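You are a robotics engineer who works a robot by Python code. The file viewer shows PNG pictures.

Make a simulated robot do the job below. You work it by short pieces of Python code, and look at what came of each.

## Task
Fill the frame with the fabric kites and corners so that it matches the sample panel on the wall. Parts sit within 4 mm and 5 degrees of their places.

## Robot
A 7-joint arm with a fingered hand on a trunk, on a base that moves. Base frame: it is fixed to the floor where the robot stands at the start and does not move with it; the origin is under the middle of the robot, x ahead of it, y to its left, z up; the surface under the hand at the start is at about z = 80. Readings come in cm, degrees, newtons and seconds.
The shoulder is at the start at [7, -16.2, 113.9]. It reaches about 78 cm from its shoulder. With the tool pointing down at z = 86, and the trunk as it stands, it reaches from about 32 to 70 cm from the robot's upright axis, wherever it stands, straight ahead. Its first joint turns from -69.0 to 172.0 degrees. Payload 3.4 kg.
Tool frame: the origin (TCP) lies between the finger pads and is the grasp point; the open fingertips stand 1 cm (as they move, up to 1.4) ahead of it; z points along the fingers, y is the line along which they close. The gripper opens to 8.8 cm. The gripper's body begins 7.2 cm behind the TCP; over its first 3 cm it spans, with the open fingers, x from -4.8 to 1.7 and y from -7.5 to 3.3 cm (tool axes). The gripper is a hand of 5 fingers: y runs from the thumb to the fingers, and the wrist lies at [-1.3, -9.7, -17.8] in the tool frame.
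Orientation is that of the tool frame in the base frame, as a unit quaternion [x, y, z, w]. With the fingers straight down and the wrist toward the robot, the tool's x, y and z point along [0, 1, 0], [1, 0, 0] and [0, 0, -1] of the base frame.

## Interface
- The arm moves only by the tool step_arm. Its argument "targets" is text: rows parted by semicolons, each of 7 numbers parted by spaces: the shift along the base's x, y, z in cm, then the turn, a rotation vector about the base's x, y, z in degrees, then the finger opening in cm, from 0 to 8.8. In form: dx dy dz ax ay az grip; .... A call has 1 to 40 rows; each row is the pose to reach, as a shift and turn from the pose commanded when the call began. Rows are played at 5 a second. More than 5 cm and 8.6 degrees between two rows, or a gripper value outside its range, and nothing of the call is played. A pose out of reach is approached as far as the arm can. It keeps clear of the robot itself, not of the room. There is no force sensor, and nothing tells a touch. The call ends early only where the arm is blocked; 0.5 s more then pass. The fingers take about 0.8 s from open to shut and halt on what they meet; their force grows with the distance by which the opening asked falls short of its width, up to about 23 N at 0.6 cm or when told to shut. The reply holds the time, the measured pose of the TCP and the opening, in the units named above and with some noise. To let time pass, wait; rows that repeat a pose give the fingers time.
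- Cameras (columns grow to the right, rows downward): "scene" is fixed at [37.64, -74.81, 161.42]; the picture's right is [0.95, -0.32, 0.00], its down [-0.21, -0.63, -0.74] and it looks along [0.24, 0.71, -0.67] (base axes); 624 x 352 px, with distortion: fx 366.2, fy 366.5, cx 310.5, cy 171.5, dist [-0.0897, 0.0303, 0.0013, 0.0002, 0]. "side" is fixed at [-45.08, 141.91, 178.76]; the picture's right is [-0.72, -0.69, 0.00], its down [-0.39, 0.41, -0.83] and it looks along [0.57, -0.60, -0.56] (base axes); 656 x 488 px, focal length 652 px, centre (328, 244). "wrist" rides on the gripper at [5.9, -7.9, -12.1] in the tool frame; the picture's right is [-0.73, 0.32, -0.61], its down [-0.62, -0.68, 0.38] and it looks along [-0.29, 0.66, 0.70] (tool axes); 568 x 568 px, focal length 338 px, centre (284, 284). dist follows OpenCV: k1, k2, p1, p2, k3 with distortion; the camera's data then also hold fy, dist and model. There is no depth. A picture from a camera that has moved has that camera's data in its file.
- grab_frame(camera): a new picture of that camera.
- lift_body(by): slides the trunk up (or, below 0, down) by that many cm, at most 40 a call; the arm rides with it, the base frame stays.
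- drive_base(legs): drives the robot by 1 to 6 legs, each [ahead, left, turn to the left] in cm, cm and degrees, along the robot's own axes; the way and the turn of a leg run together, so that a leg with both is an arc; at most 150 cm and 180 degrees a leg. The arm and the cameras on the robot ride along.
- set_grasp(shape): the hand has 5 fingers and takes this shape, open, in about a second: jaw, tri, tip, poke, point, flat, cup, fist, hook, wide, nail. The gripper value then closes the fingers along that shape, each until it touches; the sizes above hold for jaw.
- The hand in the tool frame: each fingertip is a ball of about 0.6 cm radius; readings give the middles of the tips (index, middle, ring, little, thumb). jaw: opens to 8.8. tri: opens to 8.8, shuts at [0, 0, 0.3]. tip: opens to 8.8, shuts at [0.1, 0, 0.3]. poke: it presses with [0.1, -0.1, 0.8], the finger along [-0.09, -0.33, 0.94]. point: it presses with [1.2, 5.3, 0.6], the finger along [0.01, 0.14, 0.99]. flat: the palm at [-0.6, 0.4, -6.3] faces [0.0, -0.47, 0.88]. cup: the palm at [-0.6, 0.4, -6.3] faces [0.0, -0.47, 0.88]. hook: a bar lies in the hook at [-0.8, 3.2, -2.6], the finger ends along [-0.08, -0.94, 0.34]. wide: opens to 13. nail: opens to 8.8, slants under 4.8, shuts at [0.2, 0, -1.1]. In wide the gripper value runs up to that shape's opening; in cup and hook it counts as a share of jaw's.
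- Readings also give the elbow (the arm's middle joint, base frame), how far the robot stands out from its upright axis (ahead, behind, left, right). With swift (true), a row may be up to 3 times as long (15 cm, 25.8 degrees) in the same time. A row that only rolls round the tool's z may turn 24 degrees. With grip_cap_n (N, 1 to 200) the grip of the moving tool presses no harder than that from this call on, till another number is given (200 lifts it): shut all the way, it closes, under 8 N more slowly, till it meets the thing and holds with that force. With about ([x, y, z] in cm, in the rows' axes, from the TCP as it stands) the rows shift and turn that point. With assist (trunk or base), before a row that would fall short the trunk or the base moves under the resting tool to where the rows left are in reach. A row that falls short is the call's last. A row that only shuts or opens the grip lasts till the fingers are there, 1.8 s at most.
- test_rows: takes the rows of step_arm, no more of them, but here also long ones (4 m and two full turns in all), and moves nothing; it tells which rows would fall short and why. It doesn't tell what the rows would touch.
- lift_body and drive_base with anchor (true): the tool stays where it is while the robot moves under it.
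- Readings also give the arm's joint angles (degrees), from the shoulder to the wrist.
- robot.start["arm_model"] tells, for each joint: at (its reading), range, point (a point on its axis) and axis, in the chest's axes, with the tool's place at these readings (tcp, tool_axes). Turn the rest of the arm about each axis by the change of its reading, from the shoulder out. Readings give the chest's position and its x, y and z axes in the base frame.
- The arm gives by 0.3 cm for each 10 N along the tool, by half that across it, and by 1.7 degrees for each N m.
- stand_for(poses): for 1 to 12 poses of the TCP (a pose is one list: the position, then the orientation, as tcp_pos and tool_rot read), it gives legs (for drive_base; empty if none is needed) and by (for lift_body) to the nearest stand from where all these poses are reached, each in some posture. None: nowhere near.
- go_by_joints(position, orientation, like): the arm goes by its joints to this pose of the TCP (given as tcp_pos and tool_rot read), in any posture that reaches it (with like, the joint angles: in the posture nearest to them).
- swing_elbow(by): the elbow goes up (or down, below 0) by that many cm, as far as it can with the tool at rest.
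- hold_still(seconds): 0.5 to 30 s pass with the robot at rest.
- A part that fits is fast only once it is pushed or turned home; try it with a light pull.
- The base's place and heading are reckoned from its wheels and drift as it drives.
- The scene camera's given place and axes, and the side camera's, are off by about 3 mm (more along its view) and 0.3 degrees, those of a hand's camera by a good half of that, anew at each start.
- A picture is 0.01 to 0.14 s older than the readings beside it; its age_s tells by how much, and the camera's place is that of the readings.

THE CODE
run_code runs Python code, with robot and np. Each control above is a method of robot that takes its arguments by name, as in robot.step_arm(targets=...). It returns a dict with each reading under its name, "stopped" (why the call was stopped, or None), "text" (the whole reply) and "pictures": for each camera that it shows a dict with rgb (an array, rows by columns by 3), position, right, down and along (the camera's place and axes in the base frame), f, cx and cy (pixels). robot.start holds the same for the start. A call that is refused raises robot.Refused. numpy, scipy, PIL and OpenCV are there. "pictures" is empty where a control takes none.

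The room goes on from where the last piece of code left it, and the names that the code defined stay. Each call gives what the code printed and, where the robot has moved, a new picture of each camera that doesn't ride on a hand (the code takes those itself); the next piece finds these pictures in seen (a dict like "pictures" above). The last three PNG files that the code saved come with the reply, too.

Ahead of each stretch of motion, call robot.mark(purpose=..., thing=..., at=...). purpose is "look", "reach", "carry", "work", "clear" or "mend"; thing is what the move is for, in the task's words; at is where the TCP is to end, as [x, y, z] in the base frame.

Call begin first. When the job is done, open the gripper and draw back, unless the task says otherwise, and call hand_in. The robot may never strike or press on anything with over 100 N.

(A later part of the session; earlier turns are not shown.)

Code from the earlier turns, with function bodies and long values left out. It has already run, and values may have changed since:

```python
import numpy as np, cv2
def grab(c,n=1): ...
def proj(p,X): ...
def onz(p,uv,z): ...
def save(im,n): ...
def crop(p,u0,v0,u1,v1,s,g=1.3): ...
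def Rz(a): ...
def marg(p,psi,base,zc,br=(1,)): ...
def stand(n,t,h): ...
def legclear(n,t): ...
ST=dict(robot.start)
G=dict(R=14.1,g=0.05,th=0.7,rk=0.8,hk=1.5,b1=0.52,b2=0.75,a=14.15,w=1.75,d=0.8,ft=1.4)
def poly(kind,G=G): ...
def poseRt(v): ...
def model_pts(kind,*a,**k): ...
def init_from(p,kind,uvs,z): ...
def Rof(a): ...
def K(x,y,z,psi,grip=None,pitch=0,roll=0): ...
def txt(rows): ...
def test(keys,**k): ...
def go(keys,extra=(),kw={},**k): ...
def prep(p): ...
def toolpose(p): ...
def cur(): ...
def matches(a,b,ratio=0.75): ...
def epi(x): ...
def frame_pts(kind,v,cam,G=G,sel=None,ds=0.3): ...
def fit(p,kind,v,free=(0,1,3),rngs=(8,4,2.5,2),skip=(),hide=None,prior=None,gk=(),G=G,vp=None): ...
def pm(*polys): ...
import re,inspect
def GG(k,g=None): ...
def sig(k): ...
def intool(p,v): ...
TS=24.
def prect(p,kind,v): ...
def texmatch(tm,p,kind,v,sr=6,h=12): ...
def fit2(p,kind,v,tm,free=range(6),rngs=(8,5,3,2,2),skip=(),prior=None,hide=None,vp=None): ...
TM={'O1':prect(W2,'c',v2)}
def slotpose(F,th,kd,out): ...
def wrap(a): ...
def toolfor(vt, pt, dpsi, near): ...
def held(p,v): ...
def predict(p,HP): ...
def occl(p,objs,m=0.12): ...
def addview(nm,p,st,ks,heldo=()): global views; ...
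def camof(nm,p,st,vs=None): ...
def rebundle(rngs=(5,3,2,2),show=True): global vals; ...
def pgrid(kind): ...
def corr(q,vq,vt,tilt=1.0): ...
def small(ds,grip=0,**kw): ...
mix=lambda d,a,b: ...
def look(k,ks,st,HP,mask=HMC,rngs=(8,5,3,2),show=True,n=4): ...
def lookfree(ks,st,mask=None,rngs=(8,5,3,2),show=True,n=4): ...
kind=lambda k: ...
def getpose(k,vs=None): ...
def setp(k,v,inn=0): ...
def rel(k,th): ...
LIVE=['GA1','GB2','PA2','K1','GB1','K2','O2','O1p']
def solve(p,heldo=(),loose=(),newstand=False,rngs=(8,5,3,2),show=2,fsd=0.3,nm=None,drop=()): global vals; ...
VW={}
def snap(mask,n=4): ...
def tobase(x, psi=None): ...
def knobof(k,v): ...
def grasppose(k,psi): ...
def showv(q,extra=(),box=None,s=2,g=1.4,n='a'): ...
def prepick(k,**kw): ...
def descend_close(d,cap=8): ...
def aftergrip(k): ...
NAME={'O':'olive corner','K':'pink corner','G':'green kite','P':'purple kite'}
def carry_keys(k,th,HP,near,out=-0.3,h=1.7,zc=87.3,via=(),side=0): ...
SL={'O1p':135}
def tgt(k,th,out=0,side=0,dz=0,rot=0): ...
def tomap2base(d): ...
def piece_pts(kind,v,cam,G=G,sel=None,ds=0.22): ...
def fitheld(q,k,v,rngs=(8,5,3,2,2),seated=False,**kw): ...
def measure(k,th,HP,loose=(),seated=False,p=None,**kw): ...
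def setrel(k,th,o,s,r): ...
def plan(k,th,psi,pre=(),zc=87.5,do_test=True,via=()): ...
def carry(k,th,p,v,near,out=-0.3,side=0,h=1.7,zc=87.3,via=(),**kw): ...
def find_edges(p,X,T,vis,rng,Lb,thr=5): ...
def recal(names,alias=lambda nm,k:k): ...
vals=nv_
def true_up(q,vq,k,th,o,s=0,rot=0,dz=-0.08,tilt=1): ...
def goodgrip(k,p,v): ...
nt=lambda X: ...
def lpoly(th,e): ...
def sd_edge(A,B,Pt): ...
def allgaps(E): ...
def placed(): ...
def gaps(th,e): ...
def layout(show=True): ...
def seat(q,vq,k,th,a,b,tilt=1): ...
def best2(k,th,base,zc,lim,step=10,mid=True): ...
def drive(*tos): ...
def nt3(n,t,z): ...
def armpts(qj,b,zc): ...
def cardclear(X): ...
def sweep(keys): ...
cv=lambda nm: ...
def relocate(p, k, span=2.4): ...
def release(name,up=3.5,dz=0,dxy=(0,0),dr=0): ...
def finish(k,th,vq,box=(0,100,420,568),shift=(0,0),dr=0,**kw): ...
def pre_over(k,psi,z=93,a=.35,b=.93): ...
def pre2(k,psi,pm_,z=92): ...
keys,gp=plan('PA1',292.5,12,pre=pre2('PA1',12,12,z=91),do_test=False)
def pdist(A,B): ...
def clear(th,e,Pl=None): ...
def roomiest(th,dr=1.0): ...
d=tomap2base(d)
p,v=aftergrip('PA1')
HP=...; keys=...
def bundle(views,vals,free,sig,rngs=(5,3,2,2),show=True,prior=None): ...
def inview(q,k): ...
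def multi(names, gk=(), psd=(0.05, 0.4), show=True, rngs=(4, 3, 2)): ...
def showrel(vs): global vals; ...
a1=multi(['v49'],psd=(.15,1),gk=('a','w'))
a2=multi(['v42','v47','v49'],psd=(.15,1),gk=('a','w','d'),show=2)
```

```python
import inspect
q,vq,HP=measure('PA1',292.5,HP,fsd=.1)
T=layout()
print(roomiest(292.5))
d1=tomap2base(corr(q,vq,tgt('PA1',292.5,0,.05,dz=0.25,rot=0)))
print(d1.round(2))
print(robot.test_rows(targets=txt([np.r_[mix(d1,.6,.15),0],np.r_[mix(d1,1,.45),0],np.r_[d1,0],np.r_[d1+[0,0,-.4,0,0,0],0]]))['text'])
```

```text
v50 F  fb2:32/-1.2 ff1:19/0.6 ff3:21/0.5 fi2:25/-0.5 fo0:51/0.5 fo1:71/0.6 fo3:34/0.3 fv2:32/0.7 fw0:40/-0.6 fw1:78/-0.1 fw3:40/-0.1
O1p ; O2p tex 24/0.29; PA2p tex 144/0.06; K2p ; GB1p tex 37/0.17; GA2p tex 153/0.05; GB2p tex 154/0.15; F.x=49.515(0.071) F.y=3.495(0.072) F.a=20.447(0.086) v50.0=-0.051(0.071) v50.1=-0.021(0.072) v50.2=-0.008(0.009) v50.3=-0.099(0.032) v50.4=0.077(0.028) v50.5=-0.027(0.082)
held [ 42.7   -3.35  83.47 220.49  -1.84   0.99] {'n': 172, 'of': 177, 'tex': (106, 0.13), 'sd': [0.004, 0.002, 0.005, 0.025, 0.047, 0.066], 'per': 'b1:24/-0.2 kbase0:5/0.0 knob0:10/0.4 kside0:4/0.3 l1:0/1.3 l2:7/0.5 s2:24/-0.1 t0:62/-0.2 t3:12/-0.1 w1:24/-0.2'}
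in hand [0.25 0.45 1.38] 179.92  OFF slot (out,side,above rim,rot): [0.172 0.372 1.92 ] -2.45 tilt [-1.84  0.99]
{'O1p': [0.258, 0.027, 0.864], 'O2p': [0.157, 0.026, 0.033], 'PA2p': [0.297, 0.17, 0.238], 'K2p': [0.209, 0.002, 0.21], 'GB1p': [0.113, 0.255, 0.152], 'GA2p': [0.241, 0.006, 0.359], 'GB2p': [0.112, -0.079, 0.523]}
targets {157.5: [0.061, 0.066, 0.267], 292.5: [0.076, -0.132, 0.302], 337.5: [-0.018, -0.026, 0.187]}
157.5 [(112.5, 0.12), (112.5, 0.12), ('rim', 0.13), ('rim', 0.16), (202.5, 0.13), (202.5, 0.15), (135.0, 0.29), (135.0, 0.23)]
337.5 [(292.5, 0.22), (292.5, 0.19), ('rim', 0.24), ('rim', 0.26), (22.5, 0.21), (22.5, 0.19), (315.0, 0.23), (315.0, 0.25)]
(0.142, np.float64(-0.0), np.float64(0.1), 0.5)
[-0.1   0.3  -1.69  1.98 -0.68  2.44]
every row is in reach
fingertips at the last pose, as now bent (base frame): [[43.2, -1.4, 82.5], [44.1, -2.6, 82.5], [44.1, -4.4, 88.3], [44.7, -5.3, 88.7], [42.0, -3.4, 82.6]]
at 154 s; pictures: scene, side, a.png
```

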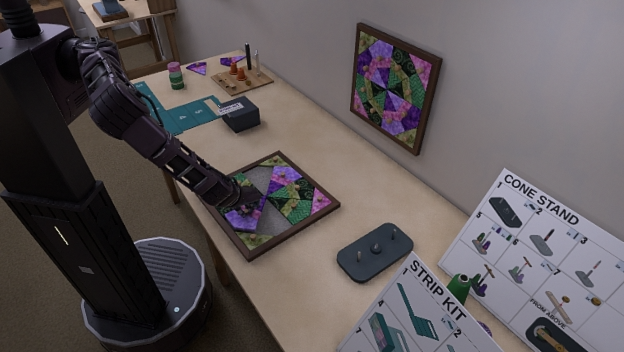

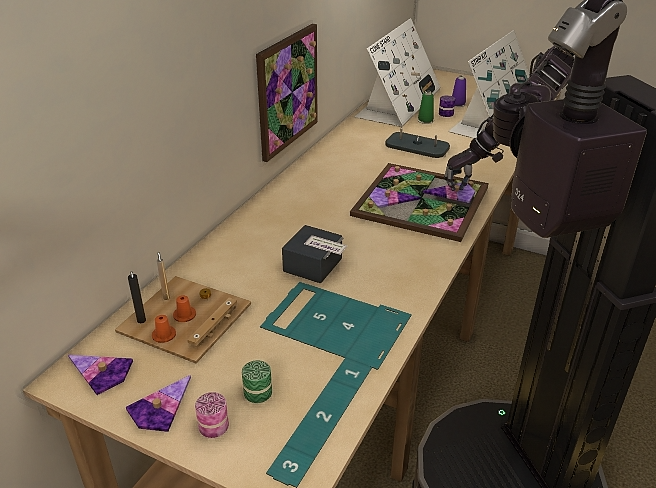

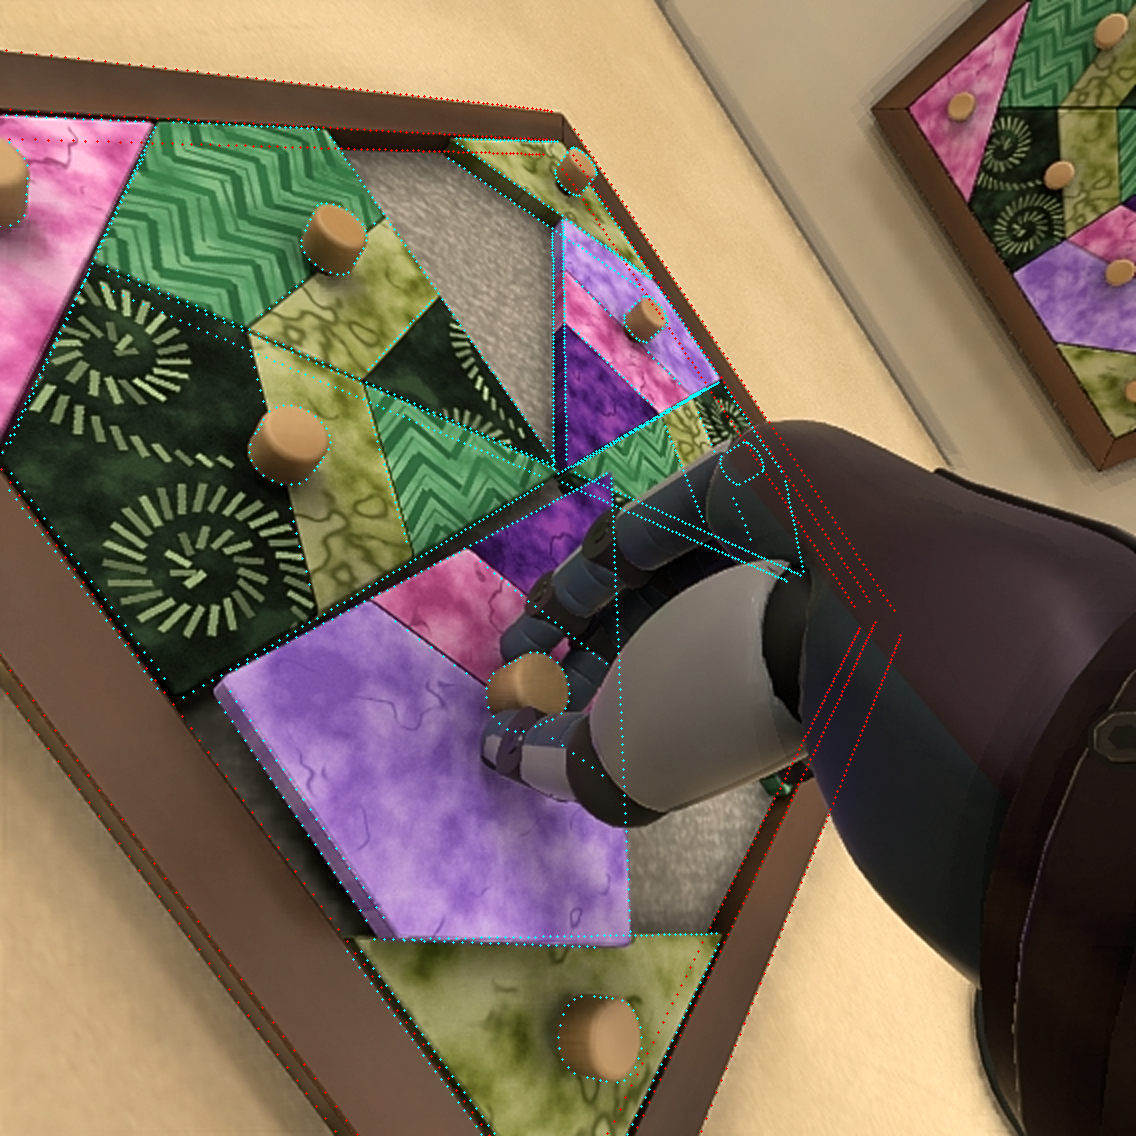

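```python
d=tomap2base(corr(q,vq,tgt('PA1',292.5,0,.08,dz=0.92,rot=0.35)))
print(d.round(2))
tp,_=toolpose(q)
robot.mark(purpose='carry',thing=NAME['P'],at=[42.9,-2.5,82.9])
r=small([mix(d,.55,.3),mix(d,.9,.7),d])
print(r['stopped'],r['tcp_pos'])
q,vq,HP=measure('PA1',292.5,HP,fsd=.1)
e=rel_=None
s=slotpose(getpose('F'),292.5,'k',0); e=Rz(-s[3])@(vq[:3]-s[:3]); print(clear(292.5,[e[0],e[1],wrap(vq[3]-s[3])]))
```

```text
[-0.07  0.27 -1.02  1.98 -0.68  2.79]
stopped None t 154.8 tcp [43.03, -2.61, 83.84] yaw/tilt [44.45, -1.8, 0.75] grip 0.77 q [83.6, 140.1, -145.1, 85.3, 8.5, 28.6, 58.4] base [-3.45, 24.3, 62.8] chest 123.0
None [43.03, -2.61, 83.84]
v51 F  fb2:31/-1.5 ff0:1/-0.5 ff1:18/0.5 ff3:22/0.5 fi2:22/-0.5 fo0:44/0.5 fo1:74/0.5 fo3:28/0.2 fv2:31/0.4 fw0:34/-0.8 fw1:81/-0.1 fw3:37/-0.1
O1p ; O2p tex 22/0.16; PA2p tex 137/0.06; K2p tex 11/0.24; GA2p tex 150/0.05; GB2p tex 149/0.16; F.x=49.501(0.071) F.y=3.464(0.072) F.a=20.471(0.086) v51.0=0.013(0.071) v51.1=0.031(0.072) v51.2=-0.048(0.009) v51.3=0.013(0.031) v51.4=-0.073(0.029) v51.5=-0.004(0.082)
held [  42.67   -3.07   82.51 -134.44   -0.37    0.13] {'n': 171, 'of': 177, 'tex': (107, 0.15), 'sd': [0.004, 0.002, 0.005, 0.025, 0.042, 0.065], 'per': 'b1:24/-0.0 kbase0:4/0.0 knob0:10/0.3 kside0:4/0.4 l1:0/1.3 l2:7/0.5 s2:24/0.0 t0:61/-0.2 t3:13/-0.1 w1:24/-0.2'}
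in hand [0.24 0.45 1.38] -177.83  OFF slot (out,side,above rim,rot): [-0.025  0.12   0.962] 2.58 tilt [-0.37  0.13]
{'O1p': [0.27, 0.038, 0.93], 'O2p': [0.152, 0.029, 0.107], 'PA2p': [0.319, 0.186, 0.245], 'K2p': [0.223, 0.014, 0.158], 'GA2p': [0.26, 0.005, 0.4], 'GB2p': [0.124, -0.089, 0.552]}
{315: 0.124, 112.5: 0.359, 67.5: 0.437, 202.5: 0.161, 247.5: 0.007, 22.5: 0.498, 'rim': 0.136}
at 155 s; pictures: scene, side, a.png
```

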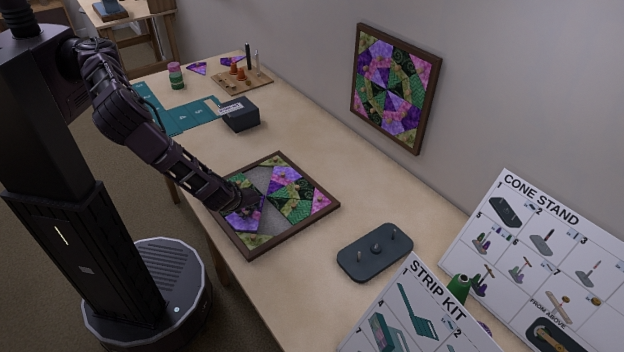

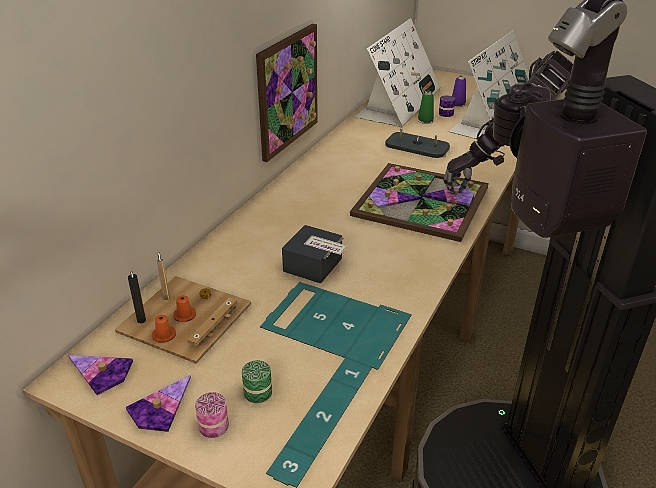

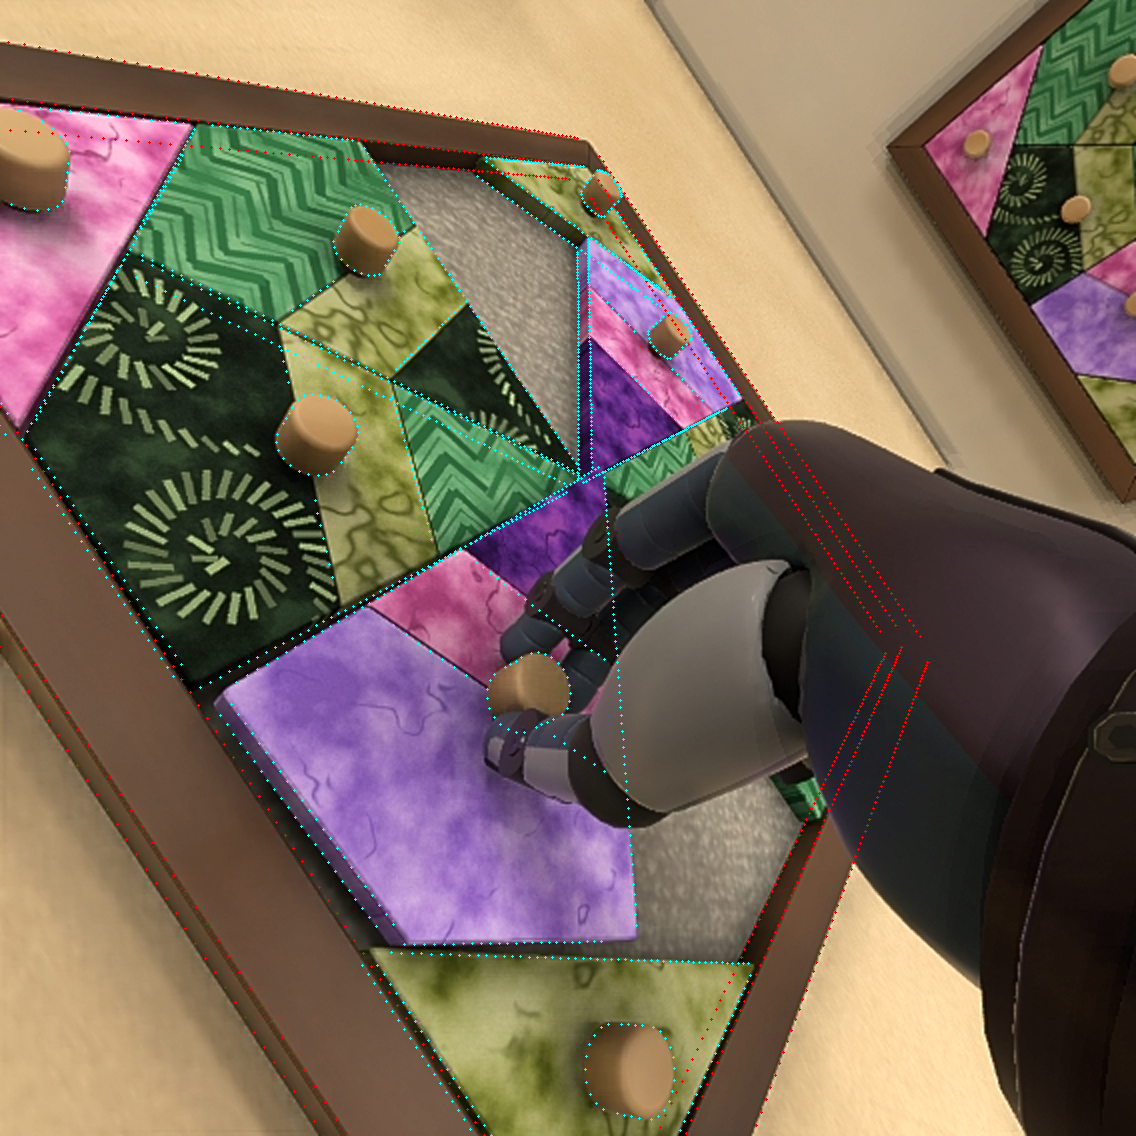

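```python
d=tomap2base(corr(q,vq,tgt('PA1',292.5,0,.1,dz=0.74,rot=0.6)))
print(d.round(2))
r=small([mix(d,.35,.2),mix(d,.7,.55),d])
q,vq,HP=measure('PA1',292.5,HP,fsd=.1)
def offs(vq,th):
    s=slotpose(getpose('F'),th,'k',0); e=Rz(-s[3])@(vq[:3]-s[:3]); return np.array([e[0],e[1],wrap(vq[3]-s[3])])
print(clear(292.5,offs(vq,292.5)))
```

```text
[-0.05 -0.01 -0.23  0.36 -0.17 -1.98]
stopped None t 155.8 tcp [43.12, -2.55, 83.6] yaw/tilt [42.19, -2.29, 0.77] grip 0.77 q [84.7, 141.1, -145.2, 85.9, 9.1, 27.0, 58.4] base [-3.45, 24.3, 62.8] chest 123.0
v52 F  fb2:30/-0.7 ff1:18/0.5 ff3:22/0.6 fi2:25/-0.1 fo0:46/0.4 fo1:72/0.5 fo3:26/0.3 fv2:29/1.2 fw0:37/-0.8 fw1:79/-0.1 fw3:35/-0.0
O1p ; O2p tex 21/0.25; PA2p tex 141/0.05; K2p tex 5/0.22; GB1p tex 15/0.21; GA2p tex 150/0.05; GB2p tex 153/0.16; F.x=49.446(0.071) F.y=3.459(0.072) F.a=20.410(0.086) v52.0=0.055(0.071) v52.1=0.006(0.072) v52.2=0.021(0.009) v52.3=-0.070(0.030) v52.4=-0.064(0.027) v52.5=0.021(0.082)
held [  42.64   -2.98   82.22 -136.32    0.24    0.12] {'n': 172, 'of': 178, 'tex': (110, 0.14), 'sd': [0.004, 0.002, 0.005, 0.023, 0.037, 0.062], 'per': 'b1:24/-0.0 kbase0:4/0.0 knob0:10/0.4 kside0:4/-0.4 l1:0/1.3 l2:7/0.5 s2:24/0.1 t0:62/-0.3 t3:13/-0.1 w1:24/-0.1'}
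in hand [0.24 0.44 1.38] -177.53  OFF slot (out,side,above rim,rot): [-0.114  0.081  0.676] 0.77 tilt [0.24 0.12]
{'O1p': [0.278, 0.041, 0.996], 'O2p': [0.132, 0.047, 0.102], 'PA2p': [0.34, 0.19, 0.29], 'K2p': [0.212, 0.011, 0.166], 'GB1p': [0.132, 0.296, 0.06], 'GA2p': [0.254, -0.007, 0.447], 'GB2p': [0.106, -0.093, 0.59]}
{315: 0.266, 112.5: 0.254, 67.5: 0.329, 202.5: 0.317, 247.5: 0.212, 22.5: 0.226, 'rim': 0.311}
at 156 s; pictures: scene, side, a.png
```

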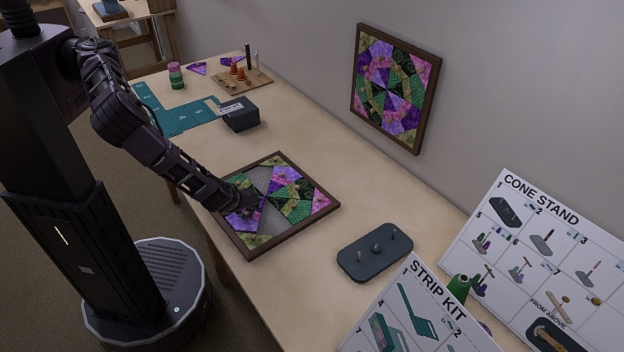

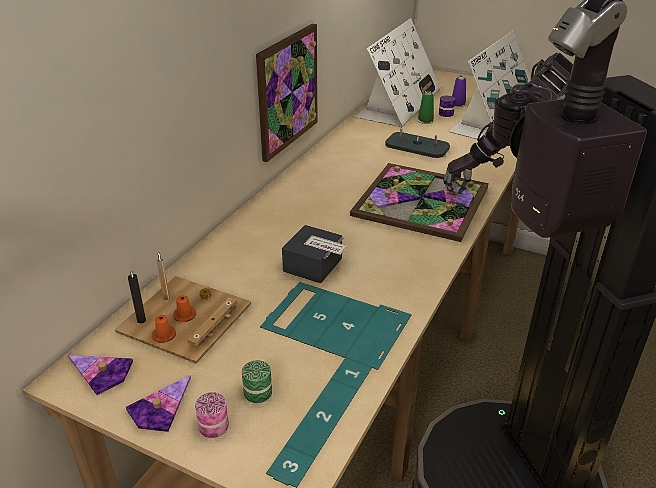

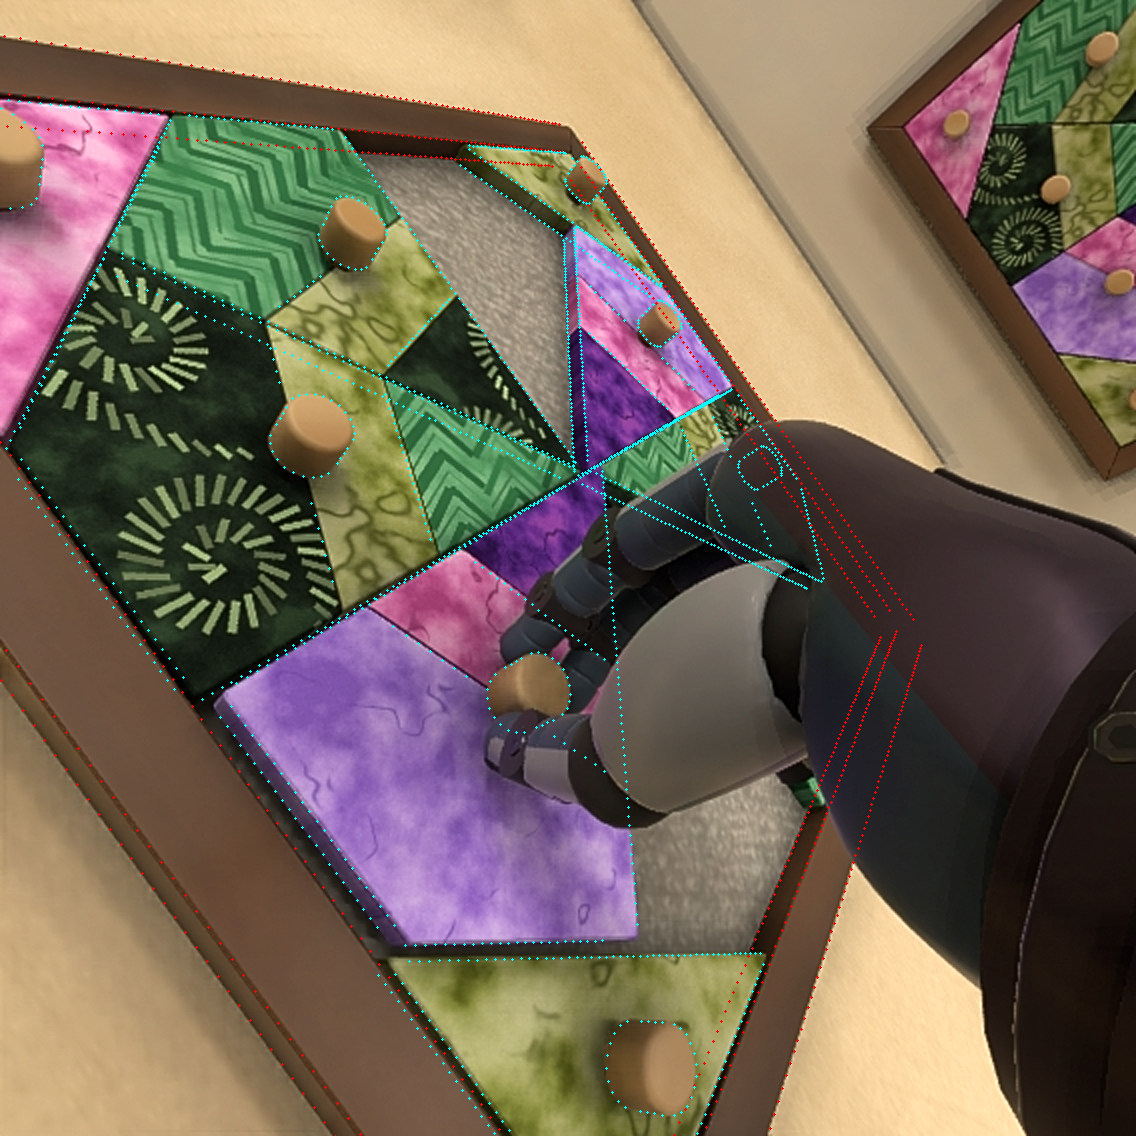

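```python
T=layout(show=0) if 'show' in inspect.signature(layout).parameters else layout()
print(T[292.5])
d1=tomap2base(corr(q,vq,tgt('PA1',292.5,-.06,.05,dz=0.33,rot=0.5)))
d2=tomap2base(corr(q,vq,tgt('PA1',292.5,.03,-.07,dz=0.1,rot=0.35)))
d3=tomap2base(corr(q,vq,tgt('PA1',292.5,.05,-.1,dz=-0.06,rot=0.3)))
print(d1.round(2),d3.round(2))
r=small([d1*.5,d1,d2,d3])
q,vq,HP=measure('PA1',292.5,HP,fsd=.15,seated=True)
print(clear(292.5,offs(vq,292.5)))
```

```text
[ 0.073 -0.137  0.314]
[-0.06 -0.01 -0.34 -0.09  0.25 -0.27] [-0.24  0.02 -0.73 -0.09  0.25 -0.47]
stopped None t 157.0 tcp [42.76, -2.57, 82.94] yaw/tilt [41.67, -2.16, 1.35] grip 0.77 q [85.9, 140.9, -146.5, 85.0, 9.3, 27.1, 58.5] base [-3.45, 24.3, 62.8] chest 123.0
v53 F  fb2:32/-1.5 ff1:18/0.5 ff3:18/0.6 fi2:11/1.4 fo0:47/0.4 fo1:73/0.4 fo3:22/0.3 fv2:31/0.3 fw0:38/-0.7 fw1:79/-0.1 fw3:31/-0.1
O1p ; O2p tex 21/0.15; PA2p tex 136/0.05; K2p tex 9/0.18; GB1p tex 20/0.15; GA2p tex 149/0.06; GB2p tex 152/0.19; F.x=49.455(0.084) F.y=3.393(0.086) F.a=20.341(0.095) v53.0=-0.004(0.083) v53.1=0.030(0.084) v53.2=0.085(0.008) v53.3=-0.062(0.029) v53.4=-0.054(0.026) v53.5=0.023(0.090)
held [  42.35   -3.     81.56 -136.78   -0.14   -0.08] {'n': 145, 'of': 154, 'tex': (109, 0.16), 'sd': [0.004, 0.001, 0.005, 0.024, 0.037, 0.062], 'per': 'kbase0:4/-0.0 knob0:10/0.4 kside0:4/0.4 l1:0/1.3 l2:7/0.5 t0:62/-0.2 t3:13/-0.1 w1:21/0.0 w2:24/-0.3'}
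in hand [0.24 0.44 1.36] -177.41  OFF slot (out,side,above rim,rot): [ 0.081 -0.143  0.014] 0.38 tilt [-0.14 -0.08]
{'O1p': [0.286, 0.047, 1.087], 'O2p': [0.151, 0.037, 0.167], 'PA2p': [0.341, 0.196, 0.288], 'K2p': [0.226, 0.017, 0.139], 'GB1p': [0.147, 0.312, 0.063], 'GA2p': [0.267, 0.004, 0.454], 'GB2p': [0.127, -0.092, 0.584]}
{315: 0.215, 112.5: 0.296, 67.5: 0.467, 202.5: 0.3, 247.5: 0.093, 22.5: 0.448, 'rim': 0.071}
at 157 s; pictures: scene, side, a.png
```

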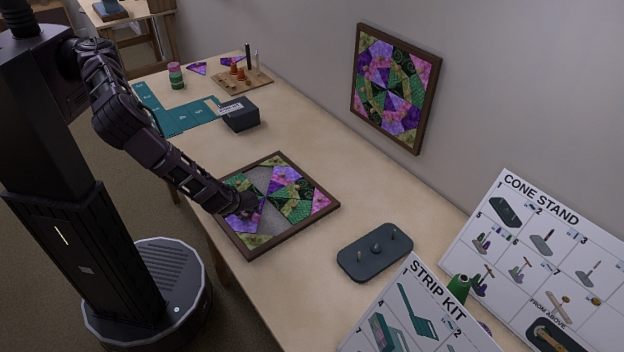

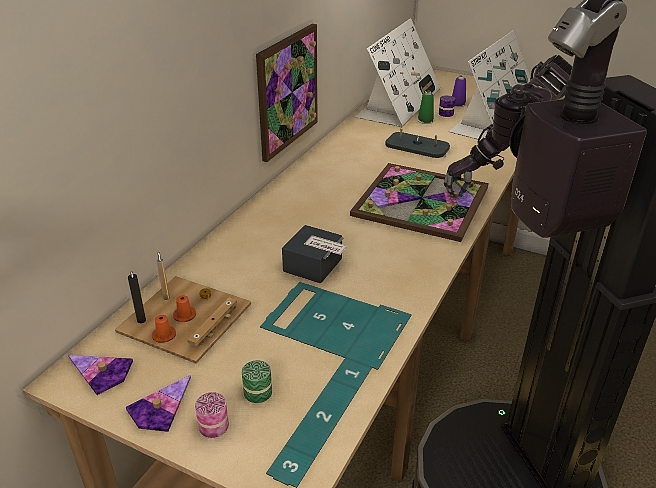

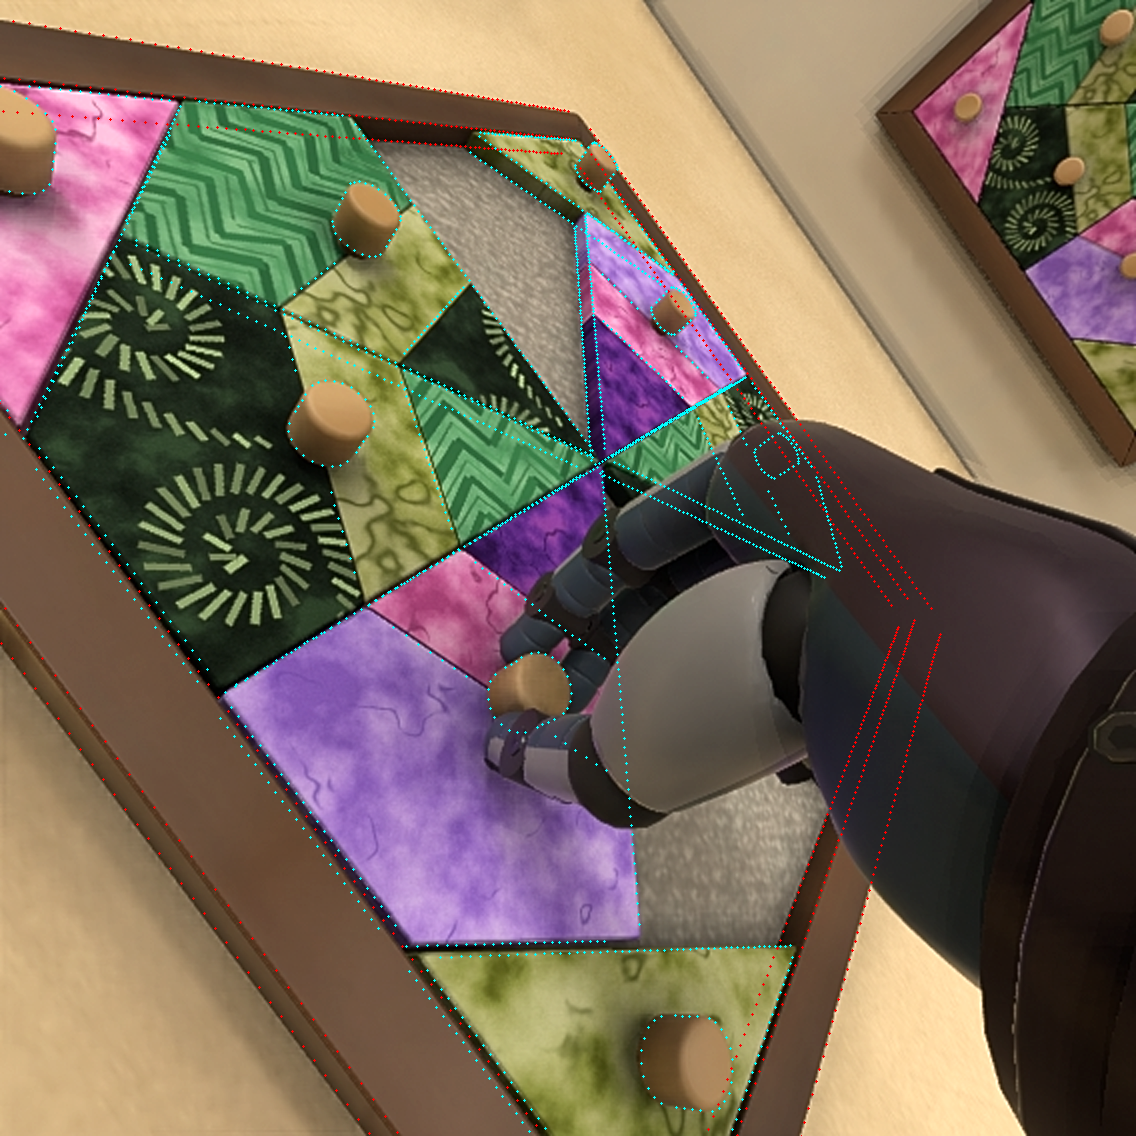

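```python
q=finish('PA1',292.5,vq,box=(0,0,568,568))
```

```text
stopped None t 159.4 tcp [42.78, -2.59, 86.53] yaw/tilt [41.67, -2.16, 1.35] grip 3.27 q [78.2, 142.0, -141.2, 90.5, 10.5, 27.0, 60.0] base [-3.45, 24.3, 62.8] chest 123.0
v54 F  fb2:33/-1.4 ff0:2/0.6 ff1:19/0.3 ff3:21/0.6 fi2:18/1.7 fo0:47/0.3 fo1:72/0.3 fo3:39/0.3 fv2:32/0.3 fw0:35/-0.8 fw1:79/-0.2 fw3:40/-0.0
O1p ; O2p tex 24/0.22; PA2p tex 144/0.04; K2p tex 6/0.23; GA2p tex 155/0.05; GB2p tex 155/0.11; PA1p tex 154/0.18; F.x=49.453(0.096) F.y=3.559(0.100) F.a=20.358(0.103) v54.0=0.001(0.095) v54.1=-0.018(0.095) v54.2=-0.037(0.009) v54.3=-0.040(0.033) v54.4=-0.167(0.031) v54.5=-0.006(0.097)
before [ 0.081 -0.143  0.378] {'O1p': [0.292, 0.046, 1.124], 'O2p': [0.153, 0.024, 0.148], 'PA2p': [0.308, 0.188, 0.268], 'K2p': [0.222, 0.034, 0.141], 'GA2p': [0.249, 0.027, 0.421], 'GB2p': [0.129, -0.067, 0.574], 'PA1p': [0.068, -0.102, 0.374]}
free fit [  42.34   -2.87   81.54 -136.8    -0.1    -0.02] [  42.39   -2.86   81.46 -136.77    0.      0.  ]
at 159 s; pictures: scene, side, a.png
```

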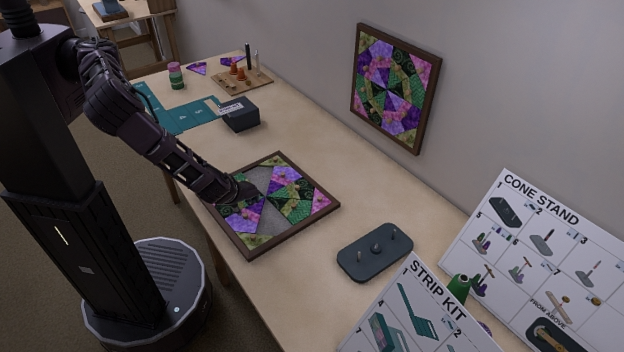

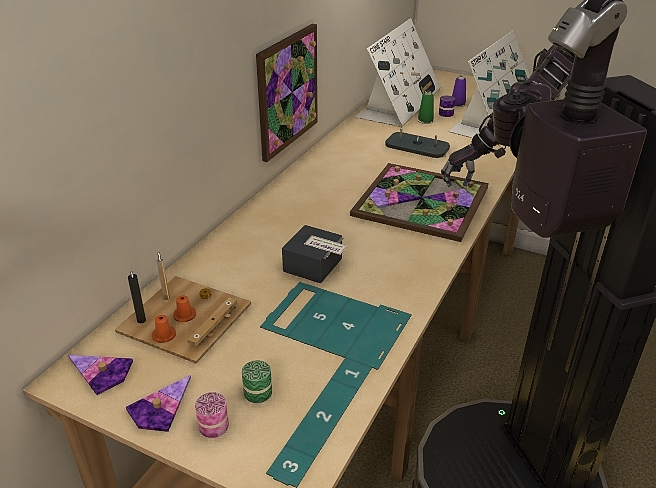

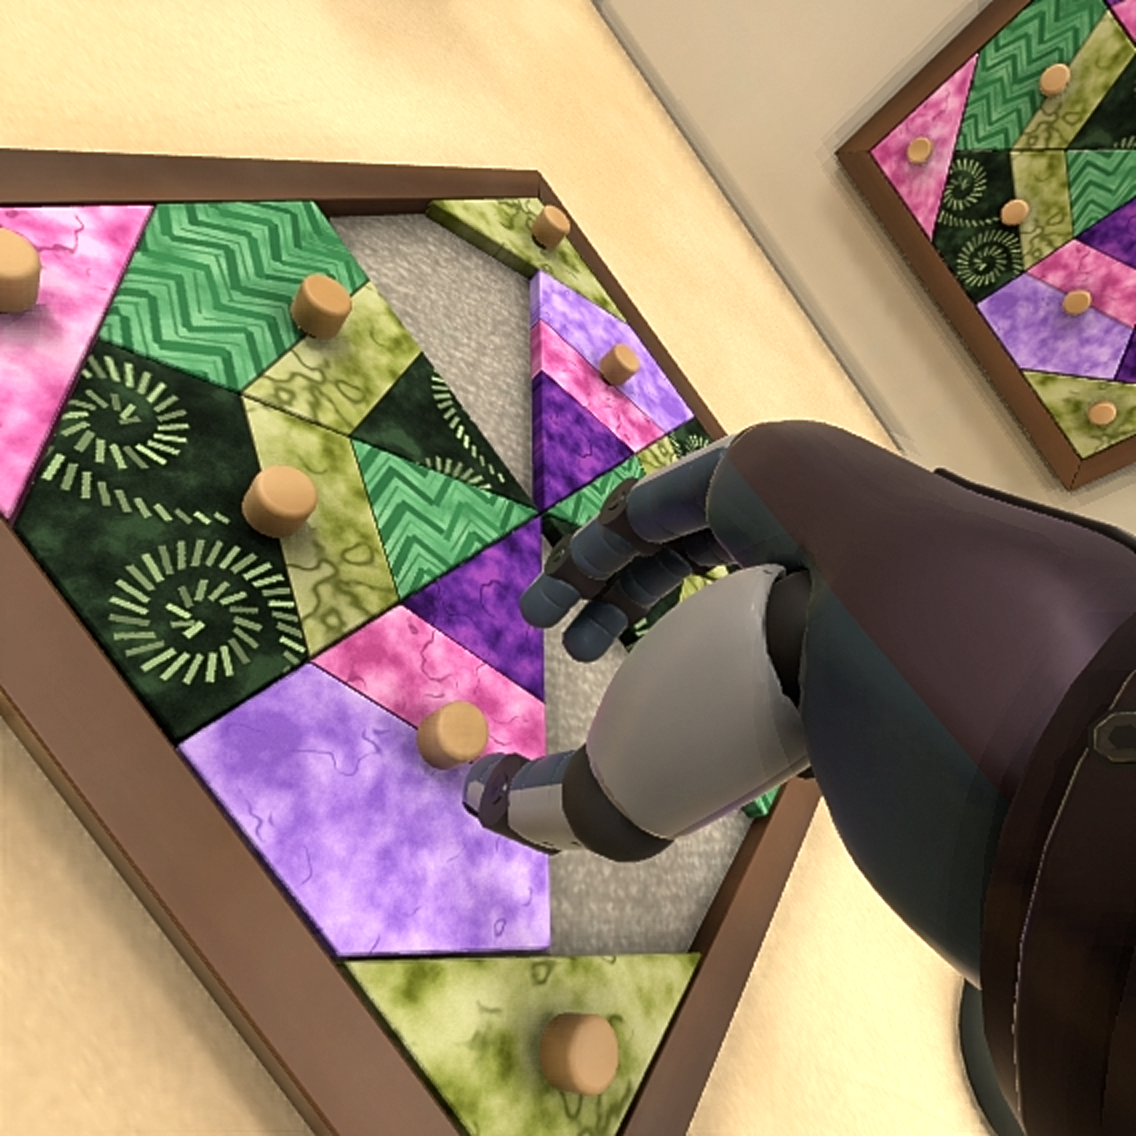

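```python
D2=grab('side',6); S2=grab('scene',6)
save(crop(D2,40,230,300,470,4,1.2),'a'); save(crop(S2,150,30,290,110,7,1.2),'b')
```

```text
at 159 s; pictures: a.png, b.png
```

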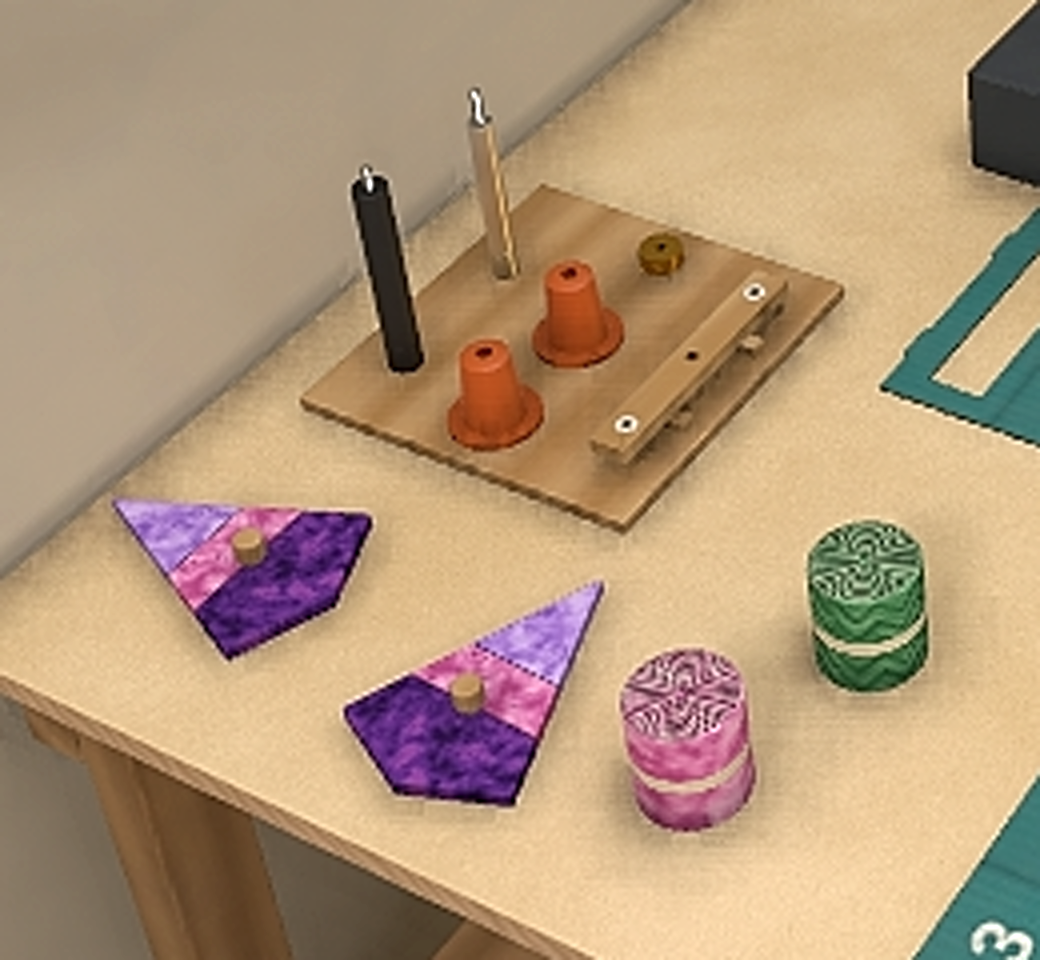

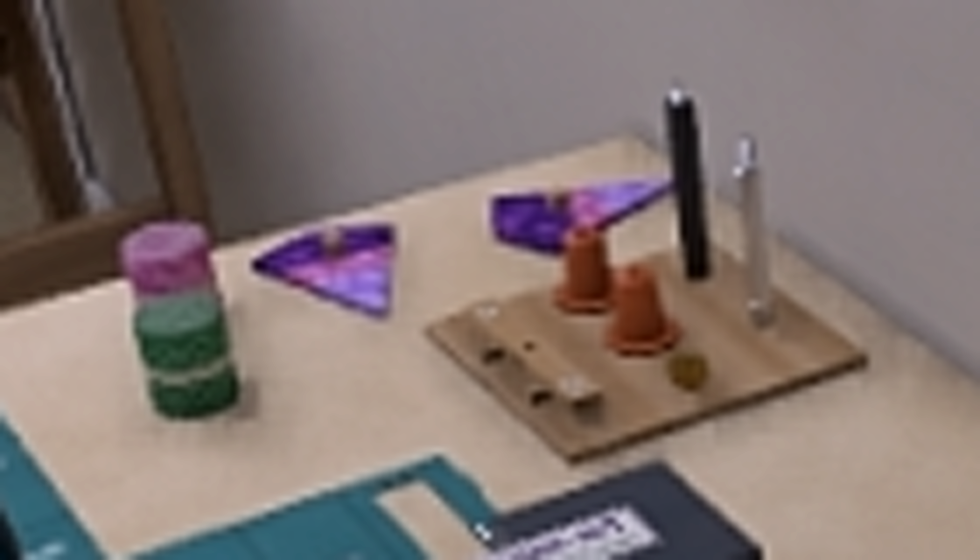

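```python
print(poly('k').round(2))
dp=lambda u,v:(40+(u+.5)/4-.5,230+(v+.5)/4-.5); sp=lambda u,v:(150+(u+.5)/7-.5,30+(v+.5)/7-.5)
PB={}
for k,uv in {'PB1':[(113,499),(229,655),(335,600),(372,514)],'PB2':[(603,579),(345,711),(395,787),(513,797)]}.items():
    best=None
    for o in ([0,1,2,3],[0,3,2,1]):
        U=np.array([dp(*uv[i]) for i in o]); v=init_from(D2,'k',U,80.69); R,t=poseRt(v); e=np.abs(proj(D2,np.c_[poly('k'),np.zeros(4)]@R.T+t)-U).max()
        if best is None or e<best[0]: best=(e,v)
    v,i=fit(D2,'k',best[1],rngs=(3,2,2)); PB[k]=v; print(k,best[0].round(1),v.round(2),i['n'],i['of'],i['rms'],nt(v))
    vs_,i=fit(S2,'k',v,rngs=(3,2,2)); print(' scene',vs_.round(2),i['n'],i['of'],i['rms'])
def tri2(a,b):
    A=np.zeros((3,3)); B=np.zeros(3)
    for p,uv in((D2,a),(S2,b)):
        X=onz(p,np.array([uv]),80)[0]; d=X-p['position']; d/=np.linalg.norm(d); M=np.eye(3)-np.outer(d,d); A+=M; B+=M@p['position']
    return np.linalg.solve(A,B)
OB={'blackpeg':((366,168),(677,88)),'woodpeg':((475,90),(745,140)),'cone1':((484,352),(585,232)),'cone2':((569,272),(632,270)),'pink':((683,693),(165,243)),'green':((866,559),(177,313)),'bar1':((626,424),(487,308)),'bar2':((754,291),(572,385)),'PB1knob':((249,538),(558,190)),'PB2knob':((467,684),(333,234))}
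for k,(a,b) in OB.items():
    X=tri2(dp(*a),sp(*b)); OB[k]=X; print(k,X.round(1),nt(X))
print(nt(onz(D2,np.array([dp(545,185),dp(845,290),dp(622,527),dp(300,400)]),80.6)))
print('base nt',nt(np.array(ST['robot x, y, heading'])))
for k,th in(('PB1',337.5),('PB2',157.5)):
    s=slotpose(getpose('F'),th,'k',0); print(k,s.round(1),nt(s),wrap(s[3]-PB[k][3]))
```

```text
[[-9.37  0.  ]
 [ 3.59 -5.37]
 [ 5.82  0.  ]
 [ 3.59  5.37]]
PB1 0.8 [  56.96  104.02   80.69 -163.23    0.      0.  ] 99 99 0.39 [84.4 83.3]
 scene [  56.1   103.76   80.69 -156.42    0.      0.  ] 40 60 0.46
PB2 0.6 [ 39.97 101.28  80.69 104.12   0.     0.  ] 101 102 0.38 [67.4 85.5]
 scene [ 39.39 101.78  80.69  90.77   0.     0.  ] 64 72 0.37
blackpeg [62.1 90.1 95. ] [85.4 68.5]
woodpeg [64.8 81.5 94.5] [85.5 59.5]
cone1 [54.7 89.3 86.2] [78.1 69.8]
cone2 [56.7 82.2 86.4] [78.  62.4]
pink [27.5 96.8 86.5] [54.2 84.8]
green [27.9 85.4 86.7] [51.2 73.8]
bar1 [47.3 85.8 83.5] [69.9 68.6]
bar2 [51.1 73.8 83.3] [70.2 56. ]
PB1knob [ 54.7 104.1  82.9] [82.3 84. ]
PB2knob [ 38.4 101.9  83. ] [66.1 86.6]
[[90.8 50.2]
 [68.6 50.4]
 [68.3 72.5]
 [90.5 72.5]]
base nt [ 3.7 24.3]
PB1 [ 49.1  -5.9  81.5 267.9   0.    0. ] [ 45.3 -19.8] 71.08583301291924
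PB2 [49.8 13.  81.5 87.9  0.   0. ] [51.5 -1.8] -16.264994973226067
at 159 s; pictures: none, as the robot has not moved
```

```python
import time
setp('PB2',PB['PB2']+[-.7,.3,0,0,0,0]); setp('PB1',PB['PB1']+[-.9,0,0,0,0,0])
t0=time.time(); print(marg([39.3,101.6,82],60,stand(8,60,70),123,(0,)),time.time()-t0)
for k in('PB2','PB1'):
    kn=knobof(k,getpose(k))
    for zc in(123,113):
      for n in(5,10,15):
        for t in(45,55,65,80):
            if legclear(n,t)<3: continue
            best=max((marg([*kn[:2],82],ps,stand(n,t,h),zc,(0,)),h,ps) for h in(45,62,80,100) for ps in(10,30,50,70))
            if best[0]>0: print(k,zc,n,t,np.round(best,0),round(legclear(n,t),1))
print(time.time()-t0)
```

```text
45.512446061727445 0.0033469200134277344
PB2 123 5 45 [ 49. 100.  50.] 11.1
PB2 123 5 55 [ 65. 100.  70.] 16.9
PB2 123 5 65 [59. 80. 70.] 10.5
PB2 123 5 80 [62. 62. 70.] 4.7
PB2 123 10 45 [ 56. 100.  70.] 7.1
PB2 123 10 55 [ 59. 100.  70.] 13.5
PB2 123 10 65 [52. 80. 70.] 6.5
PB2 123 15 45 [ 48. 100.  70.] 3.5
PB2 123 15 55 [ 47. 100.  70.] 10.5
PB2 113 5 45 [ 46. 100.  70.] 11.1
PB2 113 5 55 [45. 80. 70.] 16.9
PB2 113 5 65 [47. 80. 70.] 10.5
PB2 113 5 80 [50. 62. 70.] 4.7
PB2 113 10 45 [41. 80. 70.] 7.1
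PB2 113 10 55 [41. 80. 70.] 13.5
PB2 113 10 65 [41. 45. 70.] 6.5
PB2 113 15 45 [39. 62. 70.] 3.5
PB2 113 15 55 [37. 45. 70.] 10.5
PB1 123 5 80 [33. 80. 10.] 4.7
PB1 123 10 55 [ 31. 100.  30.] 13.5
PB1 123 10 65 [ 51. 100.  30.] 6.5
PB1 123 15 45 [ 27. 100.  50.] 3.5
PB1 123 15 55 [ 57. 100.  50.] 10.5
PB1 113 5 65 [ 44. 100.  30.] 10.5
PB1 113 5 80 [50. 80. 30.] 4.7
PB1 113 10 55 [ 50. 100.  50.] 13.5
PB1 113 10 65 [49. 80. 70.] 6.5
PB1 113 15 45 [ 46. 100.  70.] 3.5
PB1 113 15 55 [48. 80. 70.] 10.5
0.3218531608581543
at 159 s; pictures: none, as the robot has not moved
```

```python
k='PB2'; kn=knobof(k,getpose(k)); sk=knobof(k,slotpose(getpose('F'),157.5,'k',0)); res=[]
for zc in(123,116):
  for n in(4,8,12):
    for t in(35,40,45,50):
        if legclear(n,t)<3.5: continue
        for h in(50,62,75,88,100):
            for ps in(30,45,60,75,90):
                a=marg([*kn[:2],82],ps,stand(n,t,h),zc,(0,))
                if a<10: continue
                b=marg([*sk[:2],83],ps-16,stand(n,t,h),zc,(0,))
                res.append((round(min(a,b)),round(a),round(b),zc,n,t,h,ps))
res.sort(reverse=True); print('same stand',res[:6])
print('place stands')
for t in(5,15,25,35,45,50):
    for h in(45,62,80,100):
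        print(t,h,[round(marg([*sk[:2],83],ps,stand(4,t,h),123,(0,))) for ps in(15,30,45,60,75)])
print('pick stands')
for t in(40,45,50,55):
    for h in(62,80,100):
        print(t,h,[round(marg([*kn[:2],82],ps+16,stand(4,t,h),123,(0,))) for ps in(15,30,45,60,75)])
```

```text
same stand [(21, 27, 21, 123, 8, 50, 62, 30), (20, 20, 21, 123, 12, 50, 50, 45), (19, 28, 19, 123, 12, 50, 62, 30), (19, 24, 19, 123, 8, 45, 75, 30), (19, 22, 19, 116, 12, 50, 50, 30), (19, 22, 19, 116, 8, 50, 50, 45)]
place stands
5 45 [13, 23, 25, 29, 34]
5 62 [15, 19, 22, 26, 26]
5 80 [15, 19, 21, 21, 19]
5 100 [17, 17, 17, 18, 16]
15 45 [23, 26, 30, 33, 40]
15 62 [20, 23, 23, 22, 21]
15 80 [20, 20, 20, 17, 13]
15 100 [13, 15, 17, 14, 10]
25 45 [27, 28, 28, 28, 26]
25 62 [23, 23, 20, 18, 16]
25 80 [22, 19, 17, 14, 9]
25 100 [18, 19, 15, 10, 5]
35 45 [28, 28, 26, 25, 22]
35 62 [23, 22, 21, 16, 11]
35 80 [20, 18, 13, 9, 4]
35 100 [18, 13, 7, -99, -99]
45 45 [29, 28, 26, 20, -99]
45 62 [23, 20, 16, -99, -99]
45 80 [19, -99, -99, -99, -99]
45 100 [-99, -99, -99, -99, -99]
50 45 [31, 35, -99, -99, -99]
50 62 [24, -99, -99, -99, -99]
50 80 [-99, -99, -99, -99, -99]
50 100 [-99, -99, -99, -99, -99]
pick stands
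40 62 [-99, -99, -99, -99, -99]
40 80 [-99, -99, -99, -99, -99]
40 100 [-99, 18, 15, -99, -99]
45 62 [-99, -99, -99, -99, -99]
45 80 [-99, -99, -99, -99, -99]
45 100 [40, 47, 46, 39, 22]
50 62 [-99, -99, -99, -99, -99]
50 80 [37, 45, 46, 39, 23]
50 100 [38, 48, 58, 54, 44]
55 62 [36, 40, 38, 29, -99]
55 80 [35, 43, 51, 54, 45]
55 100 [39, 50, 62, 63, 51]
at 159 s; pictures: none, as the robot has not moved
```

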